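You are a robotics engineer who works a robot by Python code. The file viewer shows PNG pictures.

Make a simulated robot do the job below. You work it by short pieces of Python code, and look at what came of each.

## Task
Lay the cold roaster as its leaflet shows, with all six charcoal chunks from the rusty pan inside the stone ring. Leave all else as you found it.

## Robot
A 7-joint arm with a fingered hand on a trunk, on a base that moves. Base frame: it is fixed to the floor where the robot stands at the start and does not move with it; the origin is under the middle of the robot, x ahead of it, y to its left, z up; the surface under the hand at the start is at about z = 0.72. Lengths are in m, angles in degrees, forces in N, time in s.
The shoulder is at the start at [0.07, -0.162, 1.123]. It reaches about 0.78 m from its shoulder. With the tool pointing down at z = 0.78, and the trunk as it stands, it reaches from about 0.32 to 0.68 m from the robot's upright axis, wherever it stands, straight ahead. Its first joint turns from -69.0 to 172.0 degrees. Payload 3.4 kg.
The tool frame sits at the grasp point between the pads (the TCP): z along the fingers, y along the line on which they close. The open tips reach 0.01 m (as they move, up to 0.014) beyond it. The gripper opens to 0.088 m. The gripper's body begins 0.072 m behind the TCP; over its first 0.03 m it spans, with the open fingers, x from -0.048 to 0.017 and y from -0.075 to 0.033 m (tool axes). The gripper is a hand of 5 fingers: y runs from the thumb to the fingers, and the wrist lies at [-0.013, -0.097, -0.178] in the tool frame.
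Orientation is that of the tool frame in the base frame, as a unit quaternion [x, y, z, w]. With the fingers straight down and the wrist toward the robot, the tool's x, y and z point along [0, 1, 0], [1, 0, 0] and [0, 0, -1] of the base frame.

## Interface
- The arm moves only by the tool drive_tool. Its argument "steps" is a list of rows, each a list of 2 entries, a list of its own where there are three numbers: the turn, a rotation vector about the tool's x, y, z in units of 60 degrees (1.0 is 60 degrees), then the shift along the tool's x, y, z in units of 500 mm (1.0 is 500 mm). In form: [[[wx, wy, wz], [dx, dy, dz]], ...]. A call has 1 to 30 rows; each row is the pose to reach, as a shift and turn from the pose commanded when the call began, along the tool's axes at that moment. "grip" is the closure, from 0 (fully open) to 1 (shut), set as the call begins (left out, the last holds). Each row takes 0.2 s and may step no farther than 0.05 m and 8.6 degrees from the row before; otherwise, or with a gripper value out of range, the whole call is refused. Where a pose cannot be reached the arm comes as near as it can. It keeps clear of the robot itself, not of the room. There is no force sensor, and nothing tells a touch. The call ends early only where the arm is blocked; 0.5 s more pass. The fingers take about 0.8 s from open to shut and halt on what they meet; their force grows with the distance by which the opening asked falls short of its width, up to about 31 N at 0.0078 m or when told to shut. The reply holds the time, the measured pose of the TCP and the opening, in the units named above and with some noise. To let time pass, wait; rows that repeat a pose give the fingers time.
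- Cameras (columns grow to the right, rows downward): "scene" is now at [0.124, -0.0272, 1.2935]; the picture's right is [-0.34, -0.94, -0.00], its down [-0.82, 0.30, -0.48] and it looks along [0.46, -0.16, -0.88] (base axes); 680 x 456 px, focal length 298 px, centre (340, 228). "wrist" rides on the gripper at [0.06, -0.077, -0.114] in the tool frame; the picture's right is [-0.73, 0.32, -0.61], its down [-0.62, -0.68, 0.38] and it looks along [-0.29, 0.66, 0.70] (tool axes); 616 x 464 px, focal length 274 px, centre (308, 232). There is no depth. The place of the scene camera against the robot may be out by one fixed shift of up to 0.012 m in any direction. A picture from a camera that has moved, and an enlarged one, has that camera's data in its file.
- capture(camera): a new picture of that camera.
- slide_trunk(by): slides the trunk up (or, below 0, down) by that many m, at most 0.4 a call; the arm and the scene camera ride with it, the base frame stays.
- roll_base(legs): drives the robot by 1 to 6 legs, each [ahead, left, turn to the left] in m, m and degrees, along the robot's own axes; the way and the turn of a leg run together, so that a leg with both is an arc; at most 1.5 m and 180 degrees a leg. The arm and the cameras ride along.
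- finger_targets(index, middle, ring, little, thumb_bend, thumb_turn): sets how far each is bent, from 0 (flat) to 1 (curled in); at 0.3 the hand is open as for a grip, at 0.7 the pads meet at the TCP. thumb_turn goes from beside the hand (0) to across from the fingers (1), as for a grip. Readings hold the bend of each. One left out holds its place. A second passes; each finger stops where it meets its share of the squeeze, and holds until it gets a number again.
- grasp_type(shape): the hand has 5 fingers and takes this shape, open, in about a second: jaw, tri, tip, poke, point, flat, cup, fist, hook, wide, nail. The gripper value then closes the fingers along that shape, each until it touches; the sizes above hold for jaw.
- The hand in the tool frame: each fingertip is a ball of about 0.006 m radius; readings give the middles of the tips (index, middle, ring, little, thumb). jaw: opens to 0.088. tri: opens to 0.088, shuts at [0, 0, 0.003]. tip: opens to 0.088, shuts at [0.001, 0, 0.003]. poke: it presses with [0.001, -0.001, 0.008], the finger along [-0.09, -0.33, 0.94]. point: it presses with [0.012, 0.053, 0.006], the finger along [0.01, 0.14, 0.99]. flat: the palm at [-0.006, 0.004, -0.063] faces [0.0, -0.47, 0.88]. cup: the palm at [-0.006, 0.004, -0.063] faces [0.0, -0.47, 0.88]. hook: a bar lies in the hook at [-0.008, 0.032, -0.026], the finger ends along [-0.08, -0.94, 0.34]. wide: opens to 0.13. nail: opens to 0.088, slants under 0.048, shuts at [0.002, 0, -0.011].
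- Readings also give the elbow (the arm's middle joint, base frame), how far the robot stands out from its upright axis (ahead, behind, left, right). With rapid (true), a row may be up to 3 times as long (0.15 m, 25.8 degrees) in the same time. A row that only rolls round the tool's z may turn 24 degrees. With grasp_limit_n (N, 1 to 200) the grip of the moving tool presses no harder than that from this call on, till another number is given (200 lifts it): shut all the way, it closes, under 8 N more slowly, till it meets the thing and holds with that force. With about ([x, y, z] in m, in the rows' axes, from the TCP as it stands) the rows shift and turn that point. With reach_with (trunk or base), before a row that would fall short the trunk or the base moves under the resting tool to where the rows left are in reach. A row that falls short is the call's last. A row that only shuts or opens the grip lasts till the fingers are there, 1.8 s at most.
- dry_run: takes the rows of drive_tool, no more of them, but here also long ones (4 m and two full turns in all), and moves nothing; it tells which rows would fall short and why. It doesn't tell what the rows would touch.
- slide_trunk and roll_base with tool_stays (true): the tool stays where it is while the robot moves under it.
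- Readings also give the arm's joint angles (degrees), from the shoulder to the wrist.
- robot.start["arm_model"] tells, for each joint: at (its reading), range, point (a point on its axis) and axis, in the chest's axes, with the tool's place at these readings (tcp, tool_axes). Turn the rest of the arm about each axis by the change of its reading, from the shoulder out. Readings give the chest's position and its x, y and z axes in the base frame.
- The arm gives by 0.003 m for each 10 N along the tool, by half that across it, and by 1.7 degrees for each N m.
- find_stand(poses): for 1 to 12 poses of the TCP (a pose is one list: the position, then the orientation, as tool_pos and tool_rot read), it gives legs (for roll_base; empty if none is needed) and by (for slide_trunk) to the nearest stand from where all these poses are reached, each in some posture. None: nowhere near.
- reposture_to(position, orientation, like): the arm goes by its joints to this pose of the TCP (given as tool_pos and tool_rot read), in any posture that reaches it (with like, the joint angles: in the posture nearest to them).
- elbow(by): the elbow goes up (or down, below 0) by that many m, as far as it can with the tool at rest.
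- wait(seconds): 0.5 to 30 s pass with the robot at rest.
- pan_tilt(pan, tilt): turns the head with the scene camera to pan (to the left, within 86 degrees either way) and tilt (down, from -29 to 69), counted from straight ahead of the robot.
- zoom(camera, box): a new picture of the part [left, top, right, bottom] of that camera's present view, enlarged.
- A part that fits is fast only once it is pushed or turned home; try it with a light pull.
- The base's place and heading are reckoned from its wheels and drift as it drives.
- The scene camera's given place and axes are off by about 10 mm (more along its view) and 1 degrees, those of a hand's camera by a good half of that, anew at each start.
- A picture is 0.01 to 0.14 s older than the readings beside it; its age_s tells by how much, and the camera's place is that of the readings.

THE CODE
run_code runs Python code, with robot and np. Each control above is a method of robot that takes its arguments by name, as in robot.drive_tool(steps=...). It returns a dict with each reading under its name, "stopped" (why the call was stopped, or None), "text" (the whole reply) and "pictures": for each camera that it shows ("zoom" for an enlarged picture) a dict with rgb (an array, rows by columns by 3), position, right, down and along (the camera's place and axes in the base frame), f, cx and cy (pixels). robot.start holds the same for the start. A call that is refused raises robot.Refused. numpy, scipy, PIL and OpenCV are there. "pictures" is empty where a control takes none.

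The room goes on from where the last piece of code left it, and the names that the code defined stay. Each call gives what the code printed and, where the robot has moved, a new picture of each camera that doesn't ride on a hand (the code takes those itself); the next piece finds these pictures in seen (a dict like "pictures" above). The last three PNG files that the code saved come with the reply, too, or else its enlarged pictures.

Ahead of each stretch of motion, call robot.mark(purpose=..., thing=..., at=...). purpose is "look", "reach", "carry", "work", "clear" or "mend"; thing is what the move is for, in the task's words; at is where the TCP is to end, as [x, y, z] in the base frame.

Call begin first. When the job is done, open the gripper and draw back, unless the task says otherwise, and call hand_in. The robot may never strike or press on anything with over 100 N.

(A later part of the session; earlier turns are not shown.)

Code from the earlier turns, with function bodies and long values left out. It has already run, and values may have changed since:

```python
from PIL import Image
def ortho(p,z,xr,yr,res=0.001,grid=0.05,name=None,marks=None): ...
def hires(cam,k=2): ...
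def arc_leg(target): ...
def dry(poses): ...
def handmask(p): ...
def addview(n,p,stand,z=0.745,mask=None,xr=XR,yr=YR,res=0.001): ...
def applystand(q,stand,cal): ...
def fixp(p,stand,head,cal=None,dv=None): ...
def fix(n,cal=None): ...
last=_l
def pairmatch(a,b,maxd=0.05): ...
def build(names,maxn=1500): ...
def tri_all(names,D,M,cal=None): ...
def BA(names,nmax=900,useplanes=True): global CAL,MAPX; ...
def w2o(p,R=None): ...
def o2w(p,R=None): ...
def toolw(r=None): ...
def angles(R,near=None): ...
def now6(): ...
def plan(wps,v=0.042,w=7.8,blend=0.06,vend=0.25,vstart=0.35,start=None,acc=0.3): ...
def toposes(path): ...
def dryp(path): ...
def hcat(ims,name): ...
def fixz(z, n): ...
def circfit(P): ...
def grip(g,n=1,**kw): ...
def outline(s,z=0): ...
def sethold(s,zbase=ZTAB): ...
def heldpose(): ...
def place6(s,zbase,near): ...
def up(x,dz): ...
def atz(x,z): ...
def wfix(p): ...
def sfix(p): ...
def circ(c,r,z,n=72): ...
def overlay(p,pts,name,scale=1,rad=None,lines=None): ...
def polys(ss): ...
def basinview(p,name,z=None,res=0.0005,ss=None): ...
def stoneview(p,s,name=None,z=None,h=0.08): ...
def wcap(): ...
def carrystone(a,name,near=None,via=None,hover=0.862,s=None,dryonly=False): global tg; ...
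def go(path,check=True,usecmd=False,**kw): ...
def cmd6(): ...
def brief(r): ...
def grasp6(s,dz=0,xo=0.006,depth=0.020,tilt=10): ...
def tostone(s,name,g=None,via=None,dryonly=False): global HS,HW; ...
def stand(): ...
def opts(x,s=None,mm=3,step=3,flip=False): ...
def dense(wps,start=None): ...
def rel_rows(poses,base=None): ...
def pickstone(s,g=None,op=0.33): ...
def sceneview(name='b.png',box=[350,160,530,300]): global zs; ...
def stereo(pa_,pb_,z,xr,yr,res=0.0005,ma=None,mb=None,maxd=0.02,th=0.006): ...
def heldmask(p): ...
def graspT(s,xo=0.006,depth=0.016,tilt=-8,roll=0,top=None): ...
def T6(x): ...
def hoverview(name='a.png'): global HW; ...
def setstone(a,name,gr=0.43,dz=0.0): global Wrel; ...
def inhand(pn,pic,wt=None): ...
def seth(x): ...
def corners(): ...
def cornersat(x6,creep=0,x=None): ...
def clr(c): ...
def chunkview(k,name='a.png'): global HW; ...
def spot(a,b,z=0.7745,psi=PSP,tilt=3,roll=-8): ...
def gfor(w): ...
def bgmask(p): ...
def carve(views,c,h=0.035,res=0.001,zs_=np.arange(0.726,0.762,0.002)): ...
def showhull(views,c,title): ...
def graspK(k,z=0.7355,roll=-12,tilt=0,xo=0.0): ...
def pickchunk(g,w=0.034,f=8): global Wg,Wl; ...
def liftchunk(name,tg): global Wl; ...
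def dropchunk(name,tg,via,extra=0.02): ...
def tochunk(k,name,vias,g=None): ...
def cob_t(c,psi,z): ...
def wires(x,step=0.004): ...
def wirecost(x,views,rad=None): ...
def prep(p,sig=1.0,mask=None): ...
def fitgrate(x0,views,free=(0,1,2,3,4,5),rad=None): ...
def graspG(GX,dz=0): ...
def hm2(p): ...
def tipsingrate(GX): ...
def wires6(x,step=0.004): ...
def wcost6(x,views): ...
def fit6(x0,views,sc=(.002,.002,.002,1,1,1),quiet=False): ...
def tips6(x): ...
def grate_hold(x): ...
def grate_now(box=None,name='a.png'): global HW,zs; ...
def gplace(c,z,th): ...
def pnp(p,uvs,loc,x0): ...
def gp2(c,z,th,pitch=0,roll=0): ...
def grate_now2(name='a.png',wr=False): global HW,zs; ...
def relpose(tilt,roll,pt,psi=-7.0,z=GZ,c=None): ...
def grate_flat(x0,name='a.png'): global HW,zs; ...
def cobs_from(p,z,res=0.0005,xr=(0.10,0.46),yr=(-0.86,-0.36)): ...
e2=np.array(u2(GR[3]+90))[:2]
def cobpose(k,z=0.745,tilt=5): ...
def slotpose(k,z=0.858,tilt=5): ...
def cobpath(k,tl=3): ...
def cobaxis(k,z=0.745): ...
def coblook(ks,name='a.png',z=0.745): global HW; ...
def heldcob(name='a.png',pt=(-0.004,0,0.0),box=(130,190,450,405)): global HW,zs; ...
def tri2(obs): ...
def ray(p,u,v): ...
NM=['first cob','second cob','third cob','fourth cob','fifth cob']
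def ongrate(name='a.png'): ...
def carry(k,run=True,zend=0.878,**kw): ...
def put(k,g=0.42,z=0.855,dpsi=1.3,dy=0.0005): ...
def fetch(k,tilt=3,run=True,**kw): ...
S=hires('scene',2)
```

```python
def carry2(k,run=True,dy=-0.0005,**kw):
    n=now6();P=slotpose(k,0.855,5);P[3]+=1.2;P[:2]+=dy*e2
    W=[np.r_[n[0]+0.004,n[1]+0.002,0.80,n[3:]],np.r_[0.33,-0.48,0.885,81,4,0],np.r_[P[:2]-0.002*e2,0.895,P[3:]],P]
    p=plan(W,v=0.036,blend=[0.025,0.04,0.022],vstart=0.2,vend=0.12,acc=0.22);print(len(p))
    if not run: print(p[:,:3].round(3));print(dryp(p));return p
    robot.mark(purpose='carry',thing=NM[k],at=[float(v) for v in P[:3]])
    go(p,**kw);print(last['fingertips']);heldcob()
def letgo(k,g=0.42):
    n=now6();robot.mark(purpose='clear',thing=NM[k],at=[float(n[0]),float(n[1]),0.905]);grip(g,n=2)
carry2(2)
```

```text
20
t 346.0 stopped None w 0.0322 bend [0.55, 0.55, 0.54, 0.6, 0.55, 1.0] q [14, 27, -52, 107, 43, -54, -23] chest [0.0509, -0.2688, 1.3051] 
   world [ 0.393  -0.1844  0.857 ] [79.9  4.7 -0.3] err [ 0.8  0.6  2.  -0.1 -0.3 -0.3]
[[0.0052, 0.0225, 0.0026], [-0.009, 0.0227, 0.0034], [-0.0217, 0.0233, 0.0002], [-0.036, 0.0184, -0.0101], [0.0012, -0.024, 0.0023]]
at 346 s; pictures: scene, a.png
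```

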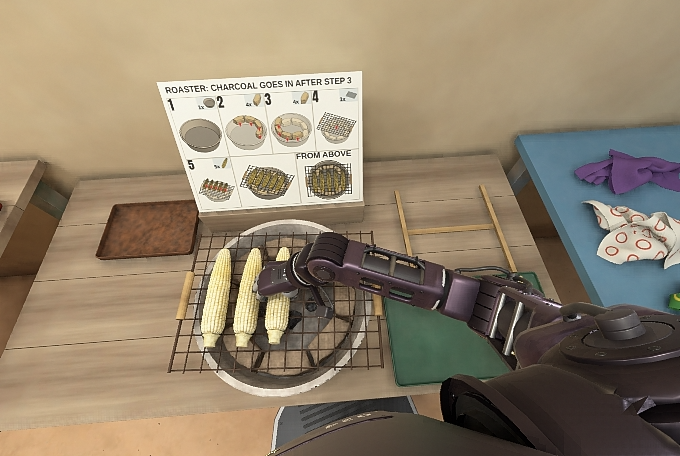

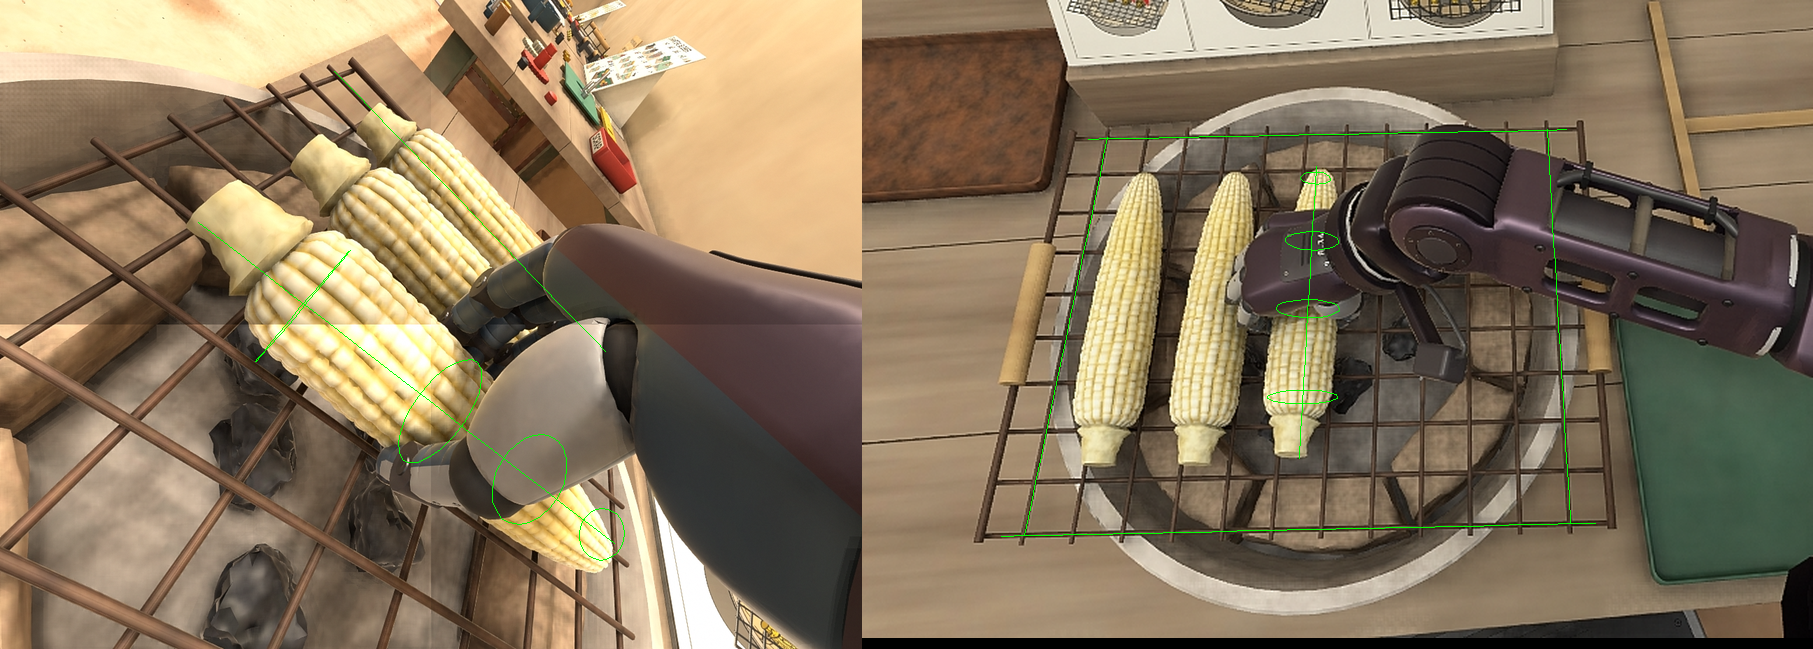

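```python
def letgo(k,g=0.42,z=0.854):
    n=now6();robot.mark(purpose='clear',thing=NM[k],at=[float(n[0]),float(n[1]),0.905]);q=n.copy();q[2]=z
    go(np.array([q,q]),check=False,grip=g);print(last['fingertips'])
letgo(2);heldcob()
p=fetch(3,tilt=0,run=False)
```

```text
t 347.4 stopped None w 0.0535 bend [0.47, 0.45, 0.47, 0.46, 0.46, 1.0] q [14, 27, -52, 106, 42, -54, -23] chest [0.052, -0.2695, 1.3052] 
   world [ 0.3925 -0.1837  0.8528] [79.9  5.2 -0.3] err [-0.5  0.7 -1.2  0.   0.5 -0.1]
[[0.0057, 0.0323, 0.0028], [-0.0091, 0.0324, 0.0023], [-0.0237, 0.032, 0.0004], [-0.0363, 0.035, -0.0102], [0.0001, -0.0316, 0.0037]]
19
every row is in reach
at 347 s; pictures: scene, a.png
```

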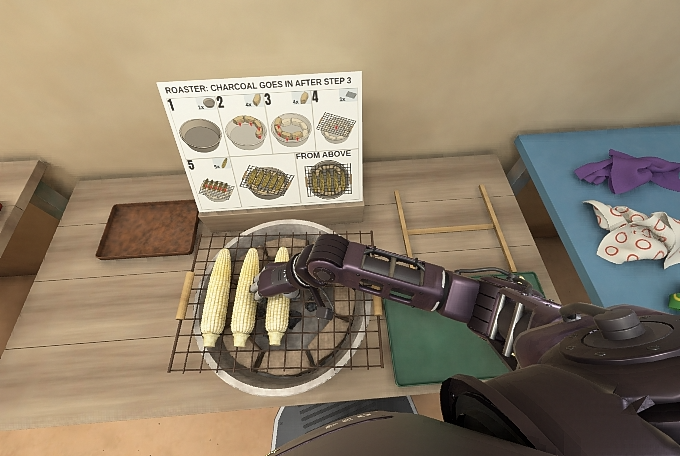

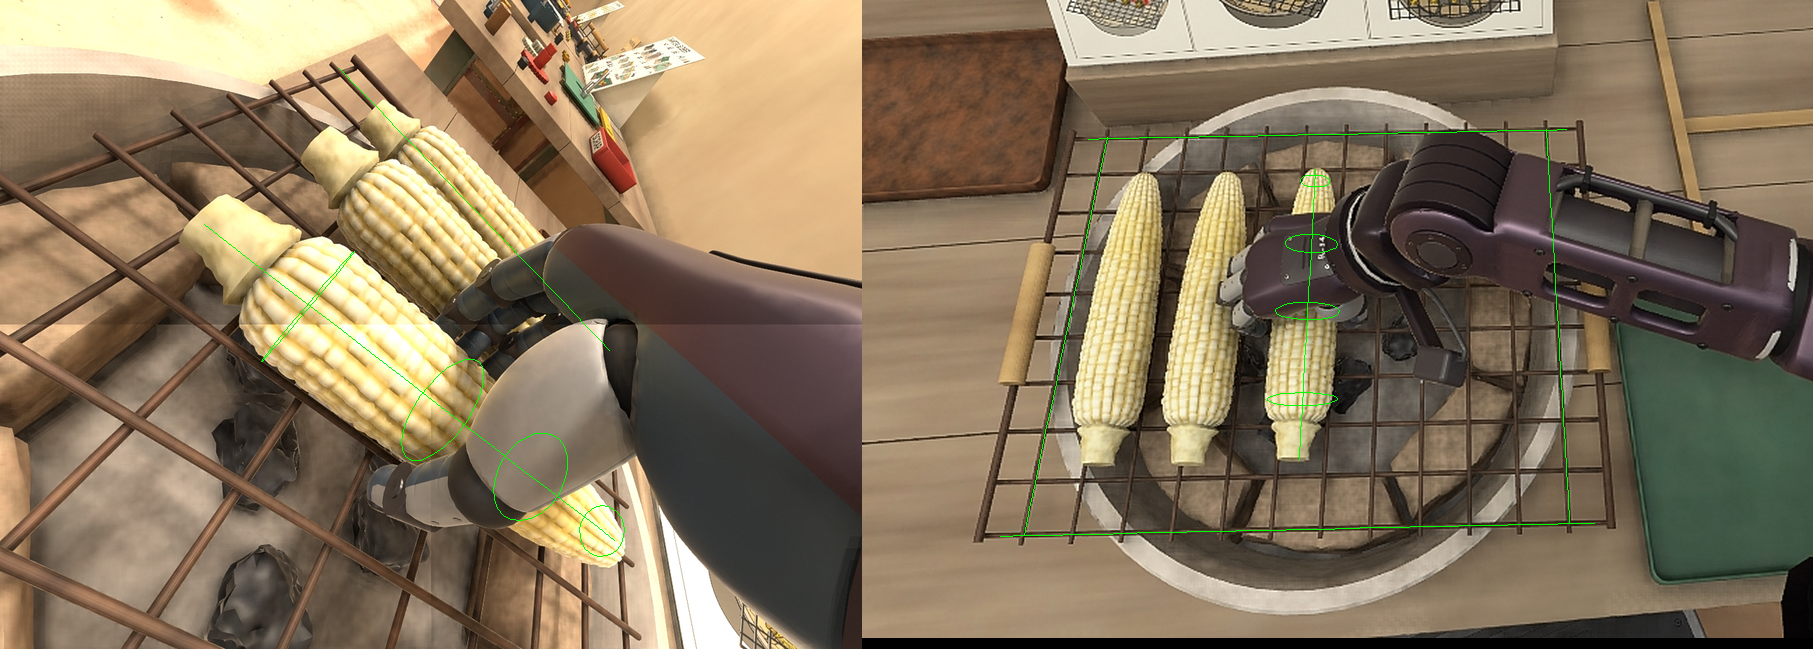

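```python
fetch(3,tilt=0)
S=hires('scene',2);Sf=sfix(S);ongrate('b.png')
```

```text
19
t 352.2 stopped None w 0.0523 bend [0.47, 0.46, 0.47, 0.47, 0.46, 1.0] q [-26, 59, -21, 56, 133, -56, -141] chest [0.0502, -0.2693, 1.3032] 
   world [ 0.2494 -0.6733  0.7468] [82.1 -0.1  0.1] err [ 0.4 -1.1  2.1  0.1 -0.1  0.1]
t 353.7 stopped None w 0.0346 bend [0.54, 0.54, 0.55, 0.59, 0.55, 1.0] q [-26, 59, -21, 56, 133, -56, -141] chest [0.0502, -0.2694, 1.3032] 
   tips [[0.0035, 0.0235, 0.0021], [-0.0098, 0.0238, 0.003], [-0.0241, 0.0229, 0.0004], [-0.0363, 0.0197, -0.0101], [0.0007, -0.026, 0.0032]]
mid along,lat -0.0055 0.067 h -0.7 L 0.215
mid along,lat 0.0105 0.002 h 0.3 L 0.233
mid along,lat 0.1264 -0.0667 h 66.5 L 0.321
at 354 s; pictures: scene, a.png, b.png
```

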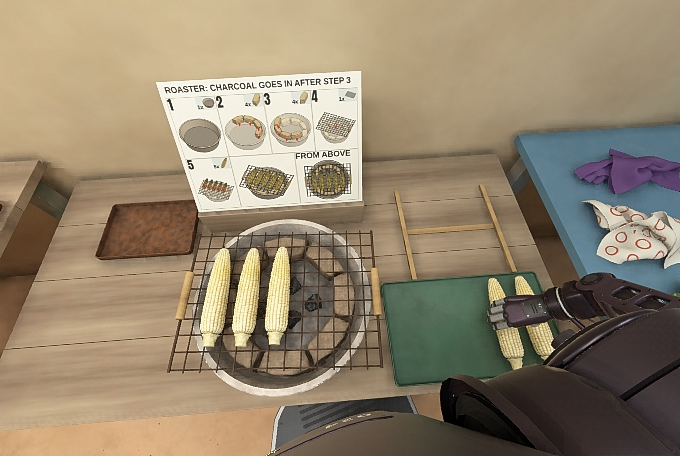

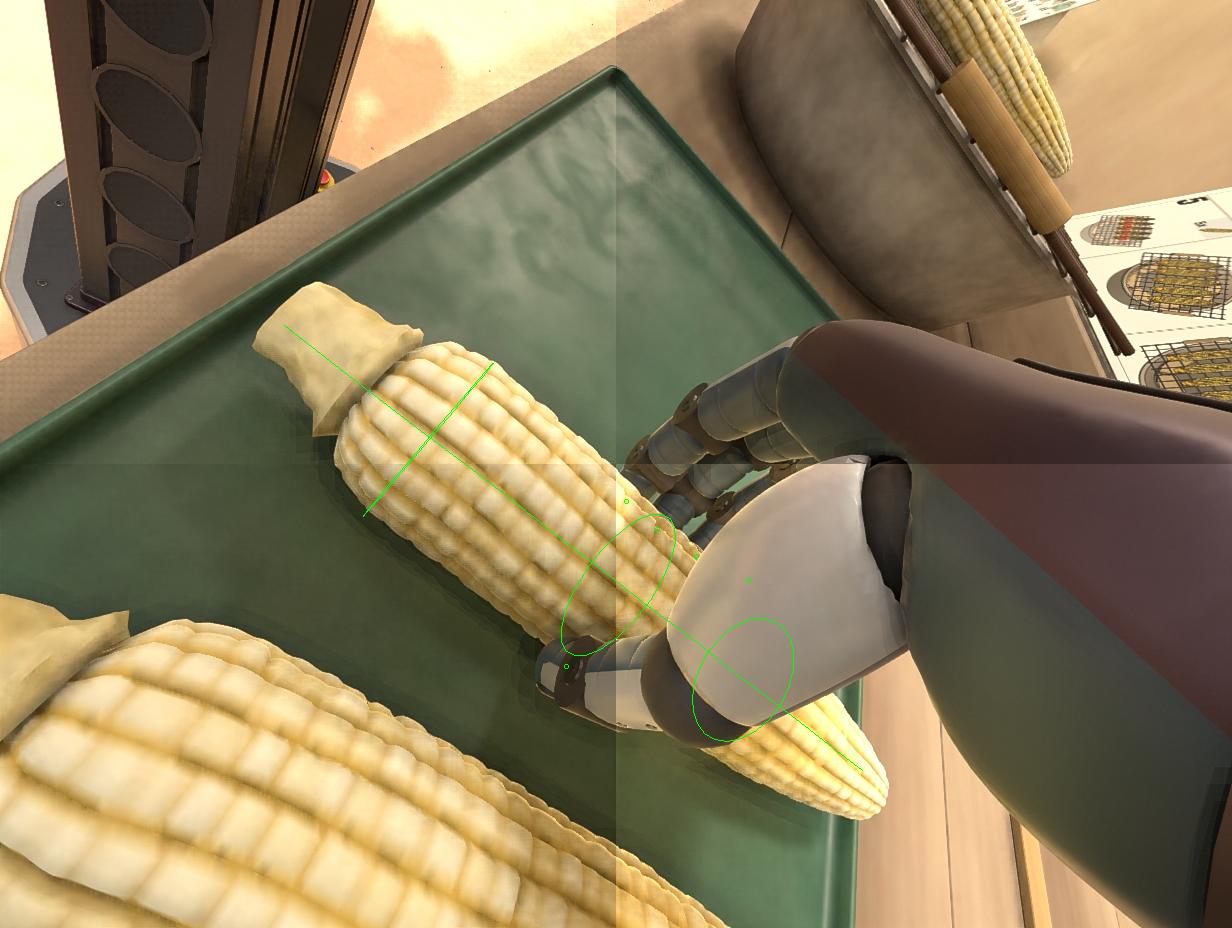

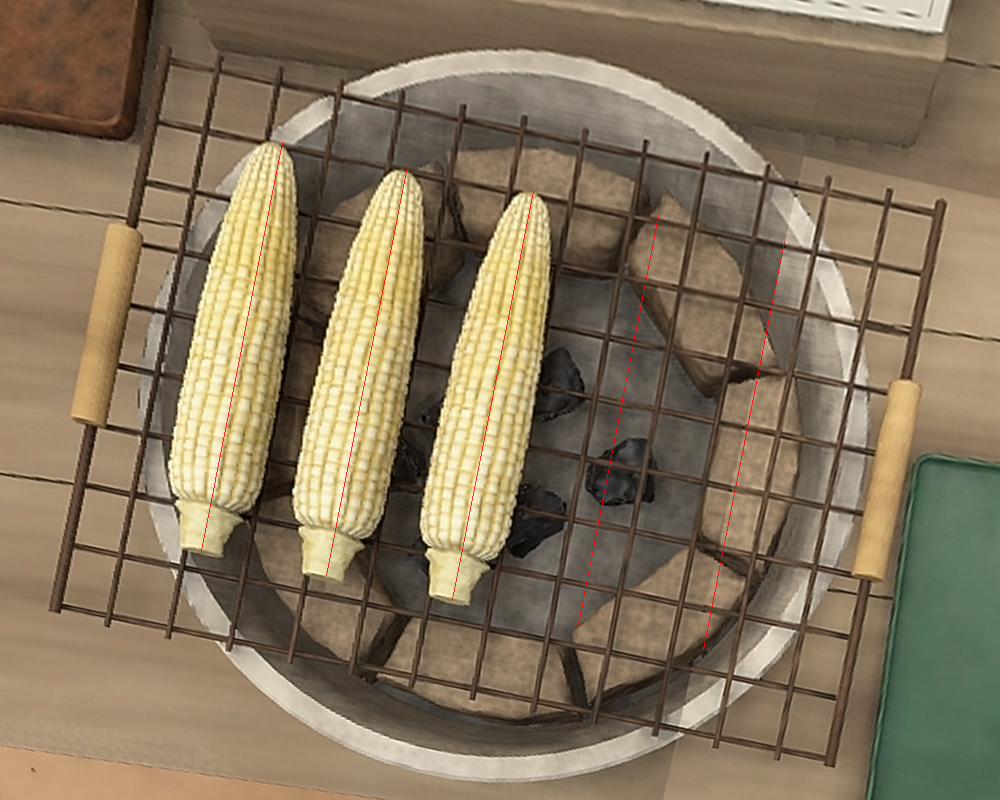

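```python
def carry2(k,run=True,dy=-0.002,tilt=10,z=0.8545,**kw):
    n=now6();P=slotpose(k,z,tilt);P[3]+=1.2;P[:2]+=dy*e2
    W=[np.r_[n[0]+0.004,n[1]+0.002,0.795,n[3:]],np.r_[0.335,-0.49,0.885,81,6,0],np.r_[P[:2]-0.002*e2,0.893,P[3:]],P]
    p=plan(W,v=0.034,blend=[0.025,0.04,0.022],vstart=0.2,vend=0.12,acc=0.22);print(len(p))
    if not run: print(p[:,:3].round(3));print(dryp(p));return p
    robot.mark(purpose='carry',thing=NM[k],at=[float(v) for v in P[:3]])
    go(p,**kw);print(last['fingertips']);heldcob()
carry2(3)
```

```text
21
t 358.3 stopped None w 0.0341 bend [0.55, 0.54, 0.55, 0.59, 0.55, 1.0] q [7, 39, -47, 112, 55, -44, -34] chest [0.0493, -0.2694, 1.3066] 
   world [ 0.3808 -0.247   0.8575] [80.1  9.8 -0.2] err [ 1.3  2.3  3.   0.1 -0.2 -0.2]
[[0.0047, 0.0235, 0.0031], [-0.0098, 0.0238, 0.003], [-0.0241, 0.0229, 0.0004], [-0.0363, 0.0197, -0.0101], [-0.0004, -0.0263, 0.0018]]
at 358 s; pictures: scene, a.png
```

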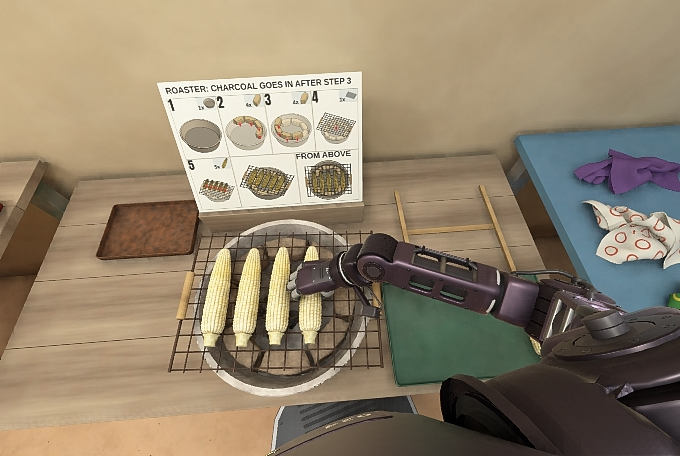

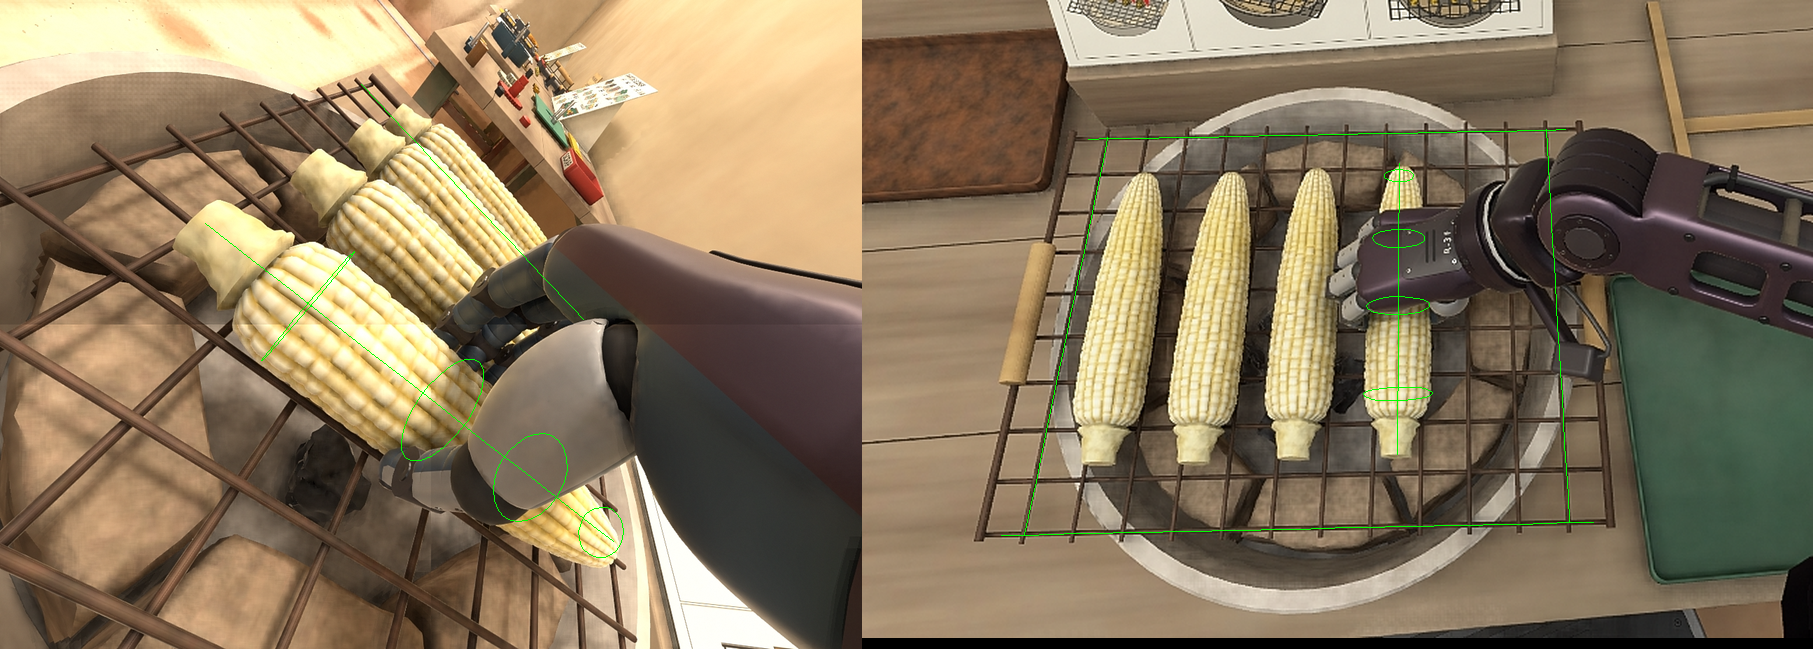

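```python
def letgo(k,g=0.42,z=0.856):
    n=now6();robot.mark(purpose='clear',thing=NM[k],at=[float(n[0]),float(n[1]),0.905]);q=n.copy();q[2]=z;q[:2]-=0.002*e2
    go(np.array([q,q]),check=False,grip=g);print(last['fingertips'])
letgo(3);heldcob()
for tl in (0,-6,-12): p=fetch(4,tilt=tl,run=False)
```

```text
t 359.7 stopped None w 0.0514 bend [0.47, 0.47, 0.47, 0.47, 0.47, 0.99] q [7, 40, -47, 111, 56, -43, -35] chest [0.0512, -0.2693, 1.3055] 
   world [ 0.3786 -0.2502  0.8521] [80.1 10.   0.1] err [-1.8 -1.2 -3.9 -0.   0.2  0.3]
[[0.0047, 0.0312, 0.003], [-0.0099, 0.0319, 0.0028], [-0.0236, 0.0318, 0.0005], [-0.0352, 0.0342, -0.0109], [0.0005, -0.0323, 0.0032]]
19
would fall short: row 19 (row 19: joint 6 at its end (1 is at the shoulder); short by 0.013 m and 0.0 degrees; the last pose is in reach with the trunk moved by -0.1 m; with reach_with the robot looks for a place from which the rows are in reach)
19
every row is in reach
19
every row is in reach
at 360 s; pictures: scene, a.png
```

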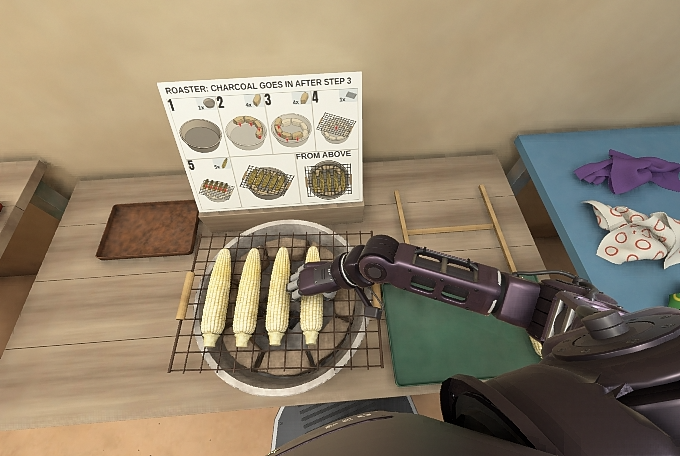

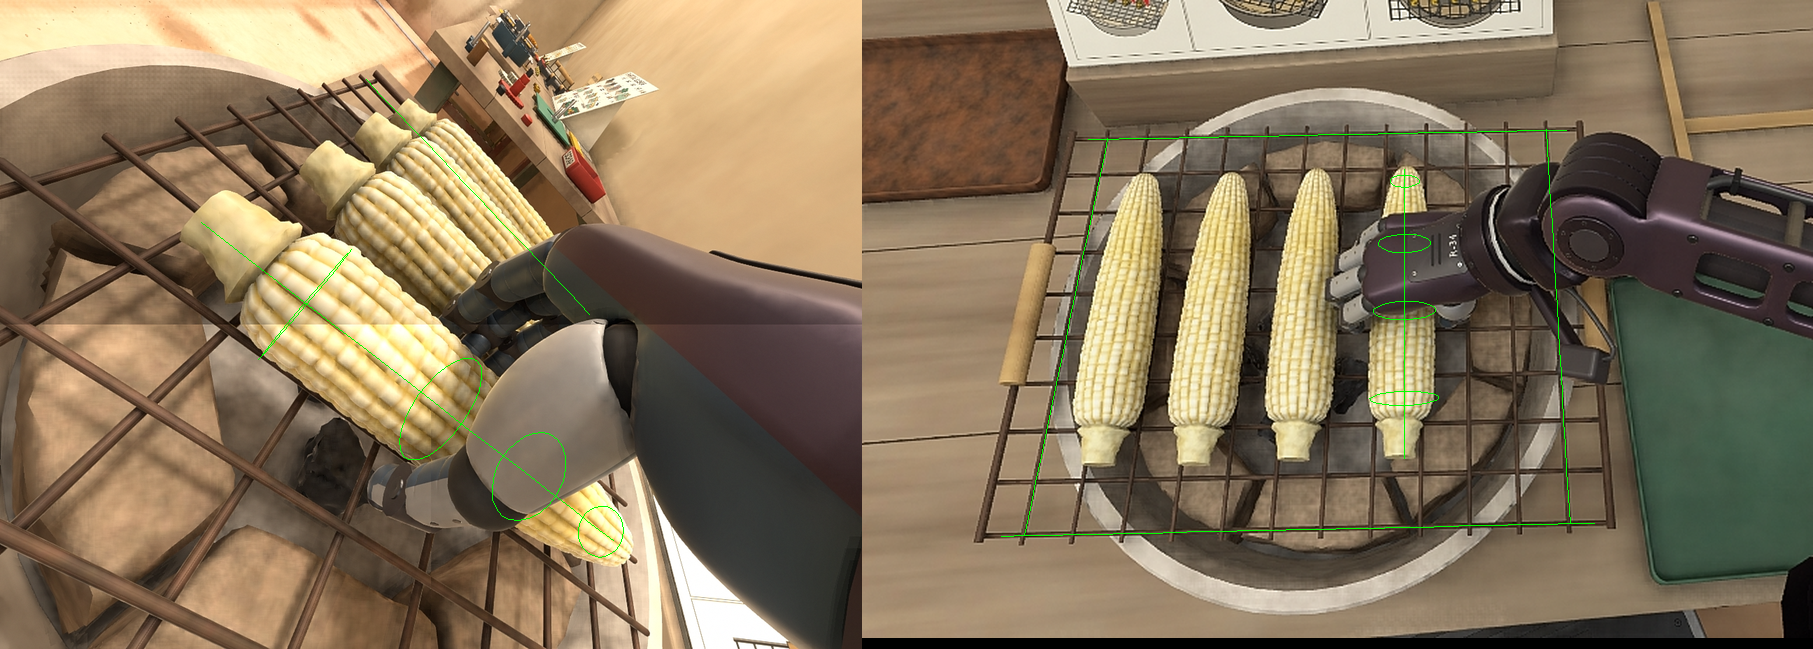

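```python
fetch(4,tilt=-9)
S=hires('scene',2);Sf=sfix(S);ongrate('b.png')
p=carry2(4,run=False)
```

```text
19
t 364.5 stopped None w 0.0515 bend [0.47, 0.47, 0.47, 0.47, 0.47, 0.99] q [-22, 59, -22, 43, 130, -58, -145] chest [0.0502, -0.2693, 1.3051] 
   world [ 0.2396 -0.7475  0.7471] [81.9 -9.1  0. ] err [ 1.  -0.7  2.4 -0.1 -0.1  0. ]
t 366.0 stopped None w 0.034 bend [0.54, 0.54, 0.54, 0.59, 0.55, 1.0] q [-22, 59, -22, 43, 130, -58, -145] chest [0.0503, -0.2693, 1.3051] 
   tips [[0.0047, 0.0229, 0.0028], [-0.0094, 0.0242, 0.004], [-0.0232, 0.0237, 0.0], [-0.0363, 0.0195, -0.0096], [0.0002, -0.0245, 0.0027]]
mid along,lat 0.0091 0.1338 h -1.2 L 0.245
mid along,lat -0.0054 0.0671 h -0.6 L 0.215
mid along,lat 0.0105 0.002 h 0.1 L 0.232
mid along,lat 0.0012 -0.0666 h -0.2 L 0.228
mid along,lat 0.1468 -0.0337 h 89.9 L 0.273
21
[[ 0.24  -0.747  0.757]
 [ 0.242 -0.746  0.775]
 [ 0.247 -0.735  0.796]
 [ 0.257 -0.708  0.808]
 [ 0.268 -0.677  0.819]
 [ 0.279 -0.647  0.83 ]
 [ 0.289 -0.617  0.84 ]
 [ 0.3   -0.587  0.851]
 [ 0.311 -0.557  0.861]
 [ 0.322 -0.527  0.872]
 [ 0.332 -0.496  0.881]
 [ 0.339 -0.464  0.886]
 [ 0.346 -0.431  0.888]
 [ 0.351 -0.4    0.889]
 [ 0.356 -0.373  0.89 ]
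 [ 0.36  -0.349  0.891]
 [ 0.364 -0.329  0.892]
 [ 0.366 -0.316  0.883]
 [ 0.367 -0.313  0.87 ]
 [ 0.367 -0.312  0.86 ]
 [ 0.367 -0.312  0.854]]
every row is in reach
at 366 s; pictures: scene, a.png, b.png
```

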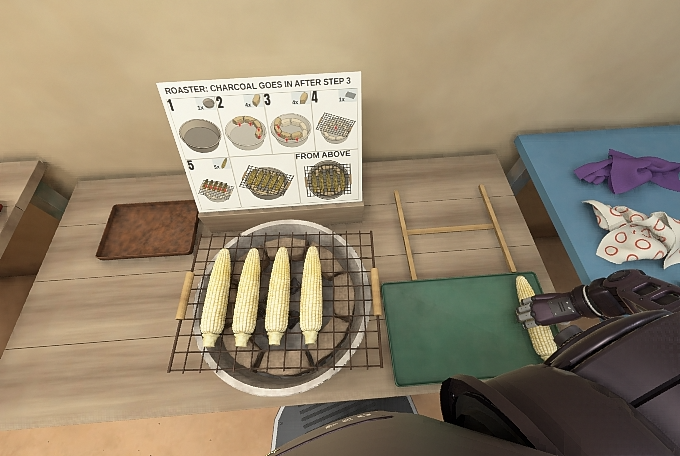

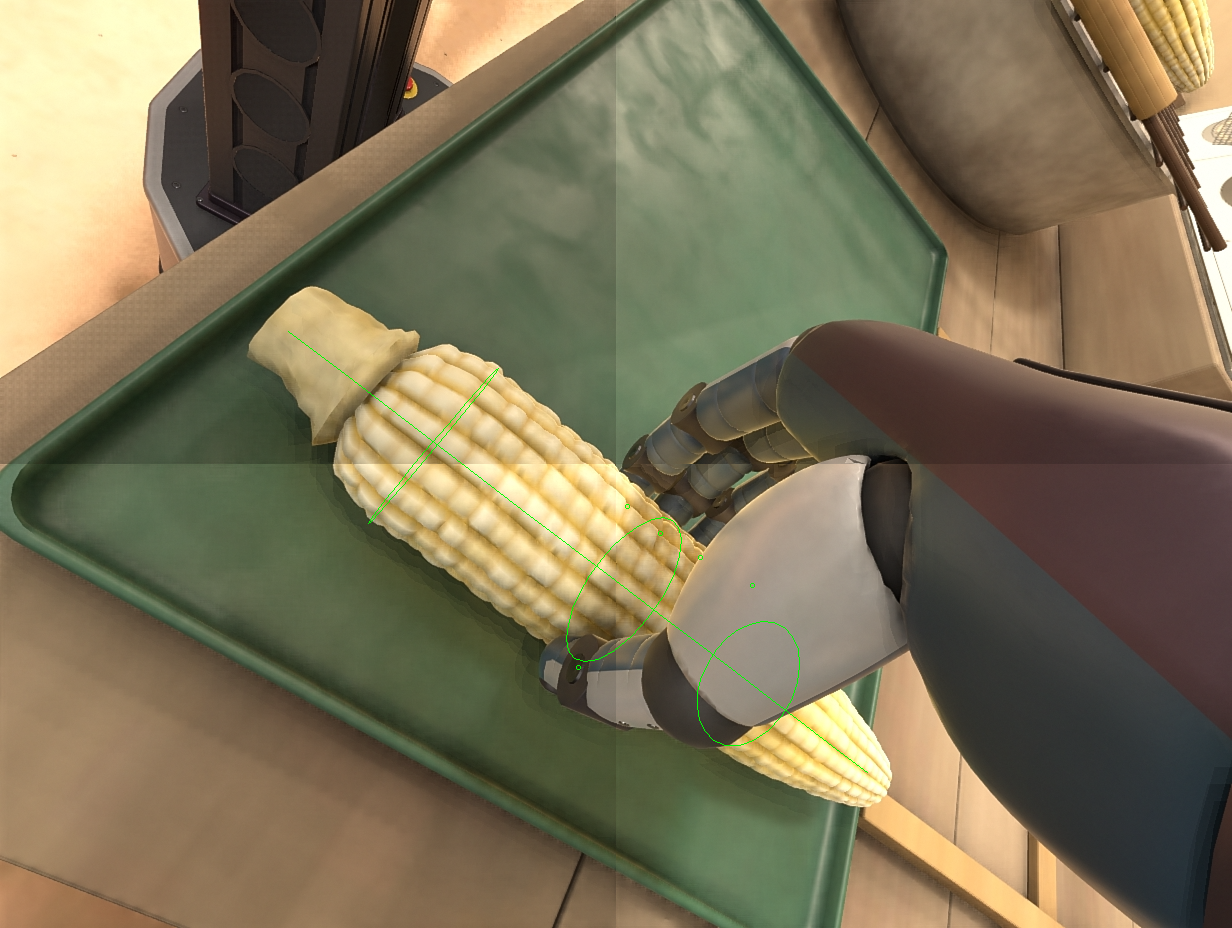

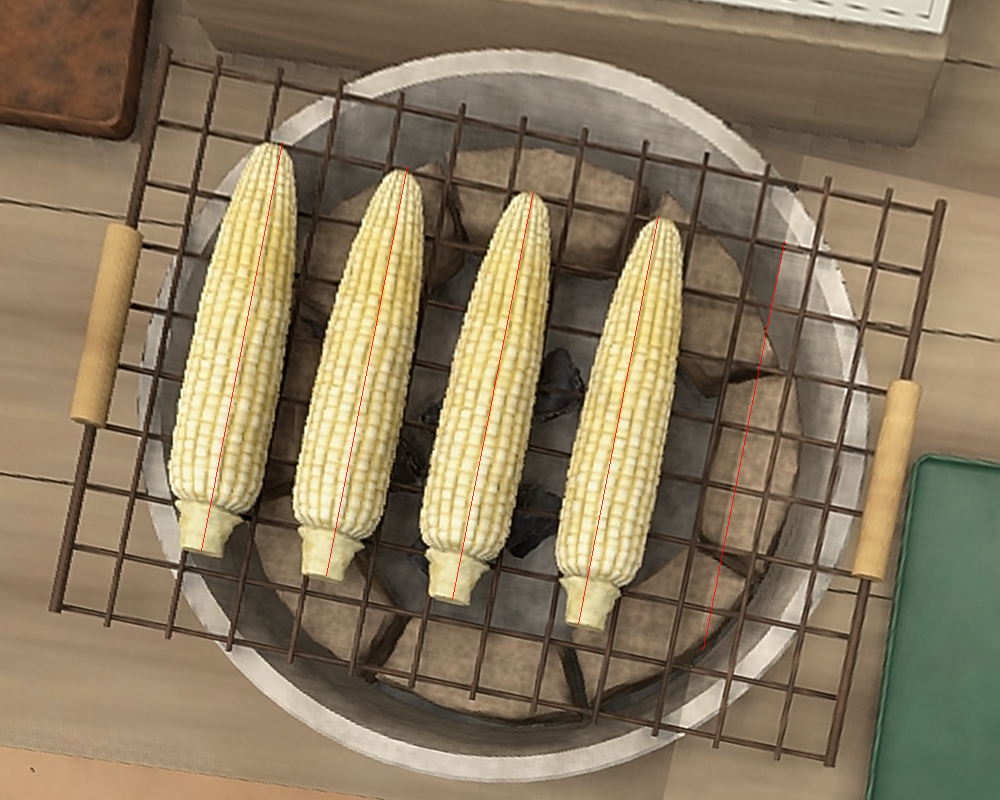

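```python
carry2(4,dy=-0.003,z=0.855)
```

```text
21
t 370.6 stopped None w 0.0331 bend [0.54, 0.54, 0.54, 0.6, 0.55, 1.0] q [0, 50, -42, 114, 67, -38, -44] chest [0.0505, -0.2696, 1.304] 
   world [ 0.3663 -0.3115  0.8566] [80.2 10.1  0.1] err [-0.6  1.5  1.6  0.2  0.1  0.1]
[[0.0047, 0.0229, 0.0028], [-0.0099, 0.0229, 0.0035], [-0.0232, 0.0237, 0.0], [-0.0354, 0.0186, -0.0105], [0.0007, -0.0253, 0.0018]]
at 371 s; pictures: scene, a.png
```

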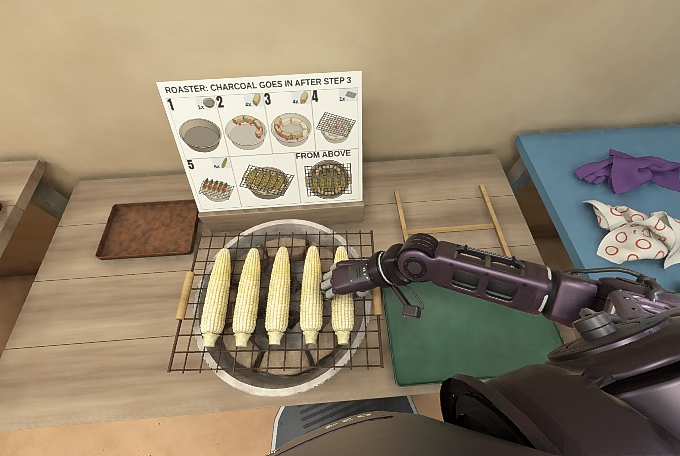

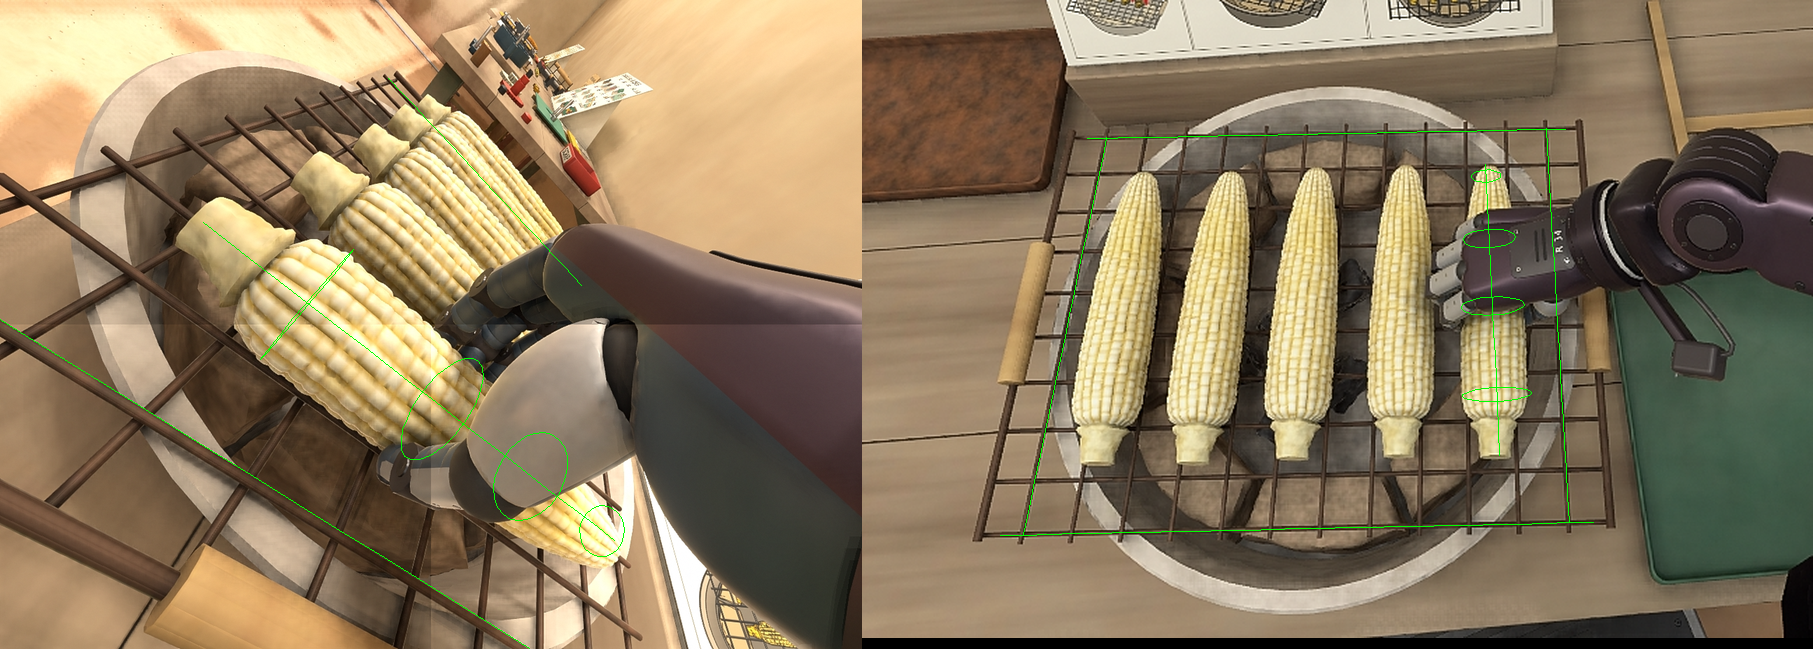

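```python
letgo(4,z=0.857)
n=now6()
E=np.r_[0.42,-0.56,0.93,70,8,0]
U=np.r_[n[:2]-0.004*e2,0.912,n[3:]]
print(dryp(plan([U,E],blend=0.02)))
go(plan([U],v=0.03,vstart=0.2,vend=0.6))
robot.mark(purpose='clear',thing='roaster',at=[float(v) for v in E[:3]])
go(plan([E]),grip=0.0)
S=hires('scene',2);Sf=sfix(S);ongrate('b.png');Image.fromarray(S['rgb']).save('a.png')
z3=robot.zoom(camera='scene',box=[290,148,370,202])['pictures']['zoom'];z4=robot.zoom(camera='scene',box=[155,65,375,215])['pictures']['zoom']
hcat([Image.fromarray(z3['rgb']),Image.fromarray(z4['rgb'])],'c.png')
```

```text
t 371.8 stopped None w 0.0508 bend [0.47, 0.47, 0.47, 0.46, 0.47, 1.0] q [0, 50, -42, 114, 67, -38, -44] chest [0.0511, -0.27, 1.3033] 
   world [ 0.3651 -0.3147  0.8547] [80.2 10.   0.1] err [-0.8 -1.2 -2.3  0.  -0.1 -0. ]
[[0.005, 0.0322, 0.0034], [-0.009, 0.0322, 0.003], [-0.0224, 0.0319, -0.0006], [-0.0361, 0.0336, -0.0099], [0.0, -0.0323, 0.0021]]
every row is in reach
t 373.0 stopped None w 0.0512 bend [0.47, 0.47, 0.47, 0.46, 0.47, 1.0] q [0, 56, -38, 125, 65, -42, -34] chest [0.0511, -0.2701, 1.3033] 
   world [ 0.3658 -0.3191  0.9118] [80.2 10.   0.1] err [ 1.5 -0.5 -0.2  0.   0.   0. ]
t 375.2 stopped None w 0.0871 bend [0.31, 0.3, 0.3, 0.32, 0.3, 0.97] q [-36, 88, -9, 99, 150, -34, -106] chest [0.0508, -0.2706, 1.3044] 
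   world [ 0.4178 -0.559   0.9288] [69.9  8.1 -0.2] err [-2.2  1.  -1.2 -0.1  0.1 -0.2]
mid along,lat -0.0054 0.0672 h -0.4 L 0.215
mid along,lat 0.0106 0.0021 h 0.2 L 0.232
mid along,lat 0.0016 -0.0666 h -0.0 L 0.229
at 375 s; pictures: scene, b.png, a.png, c.png
```

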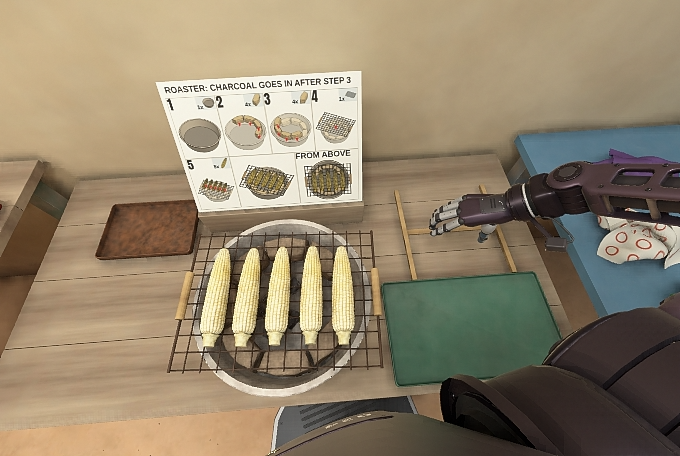

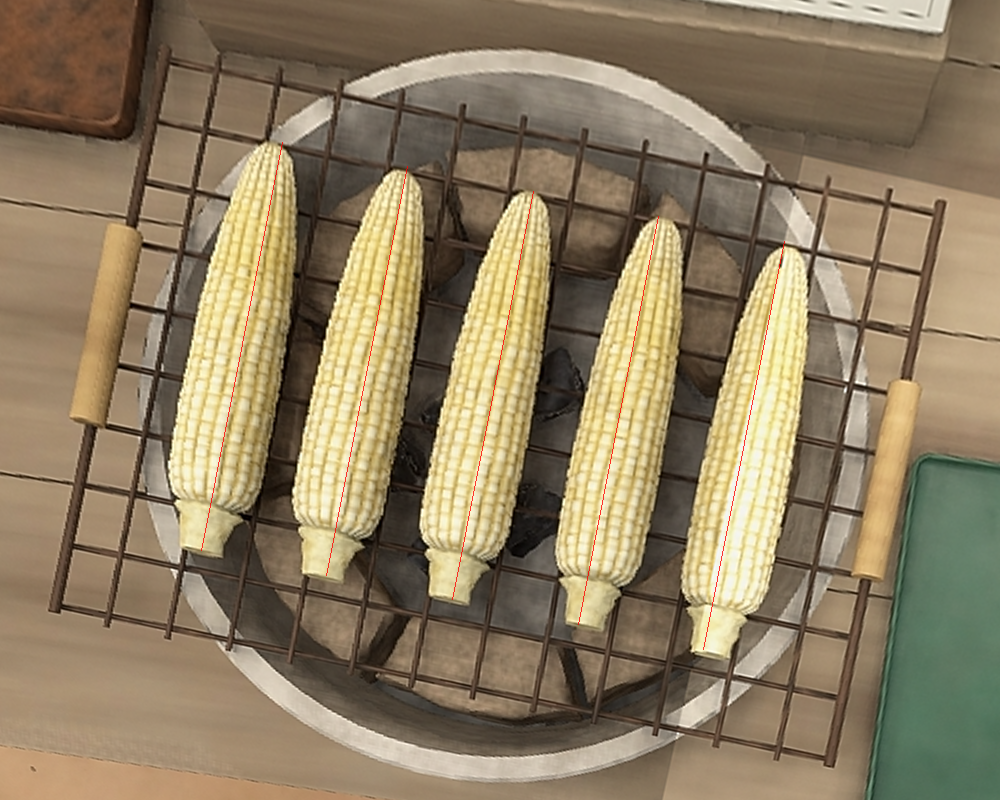

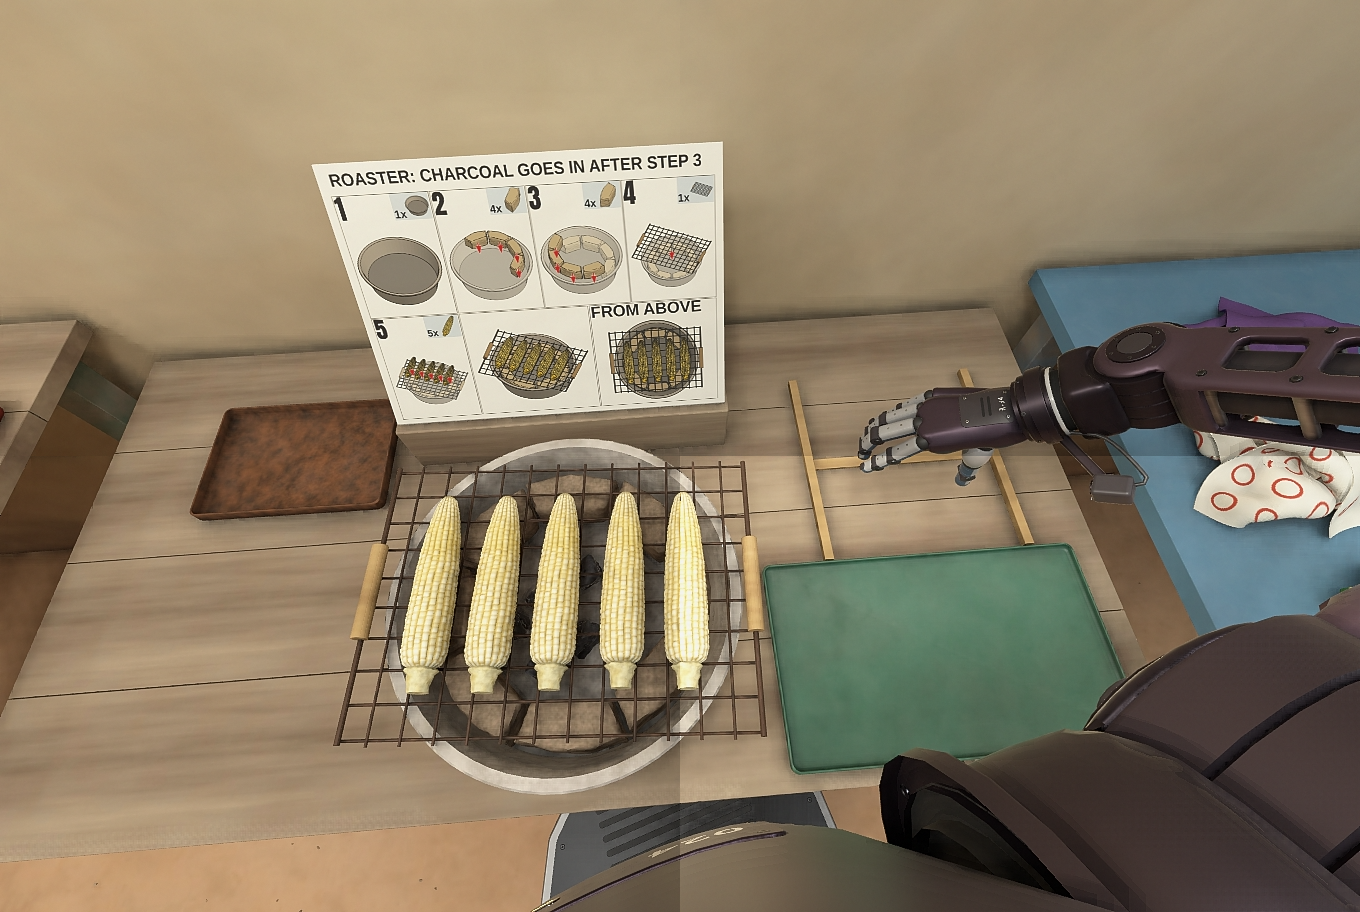

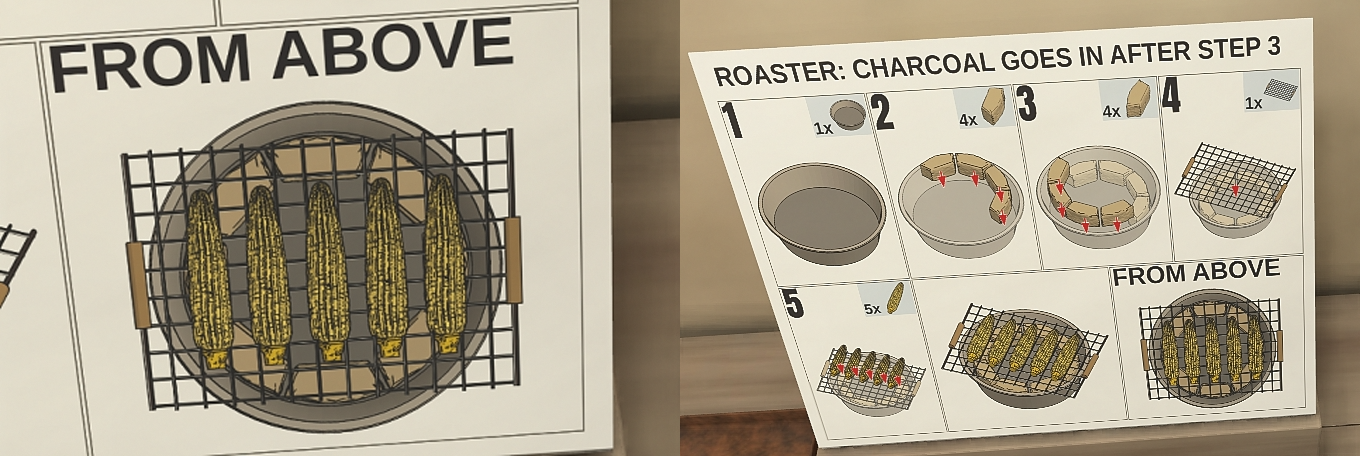

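```python
a=ortho(fix('S0'),0.73,(0.12,0.78),(-0.92,0.32),res=0.0013);b=ortho(Sf,0.73,(0.12,0.78),(-0.92,0.32),res=0.0013)
im=Image.new('RGB',(a.width,a.height*2));im.paste(a,(0,0));im.paste(b,(0,a.height));im.save('a.png')
```

```text
at 375 s; pictures: a.png
```

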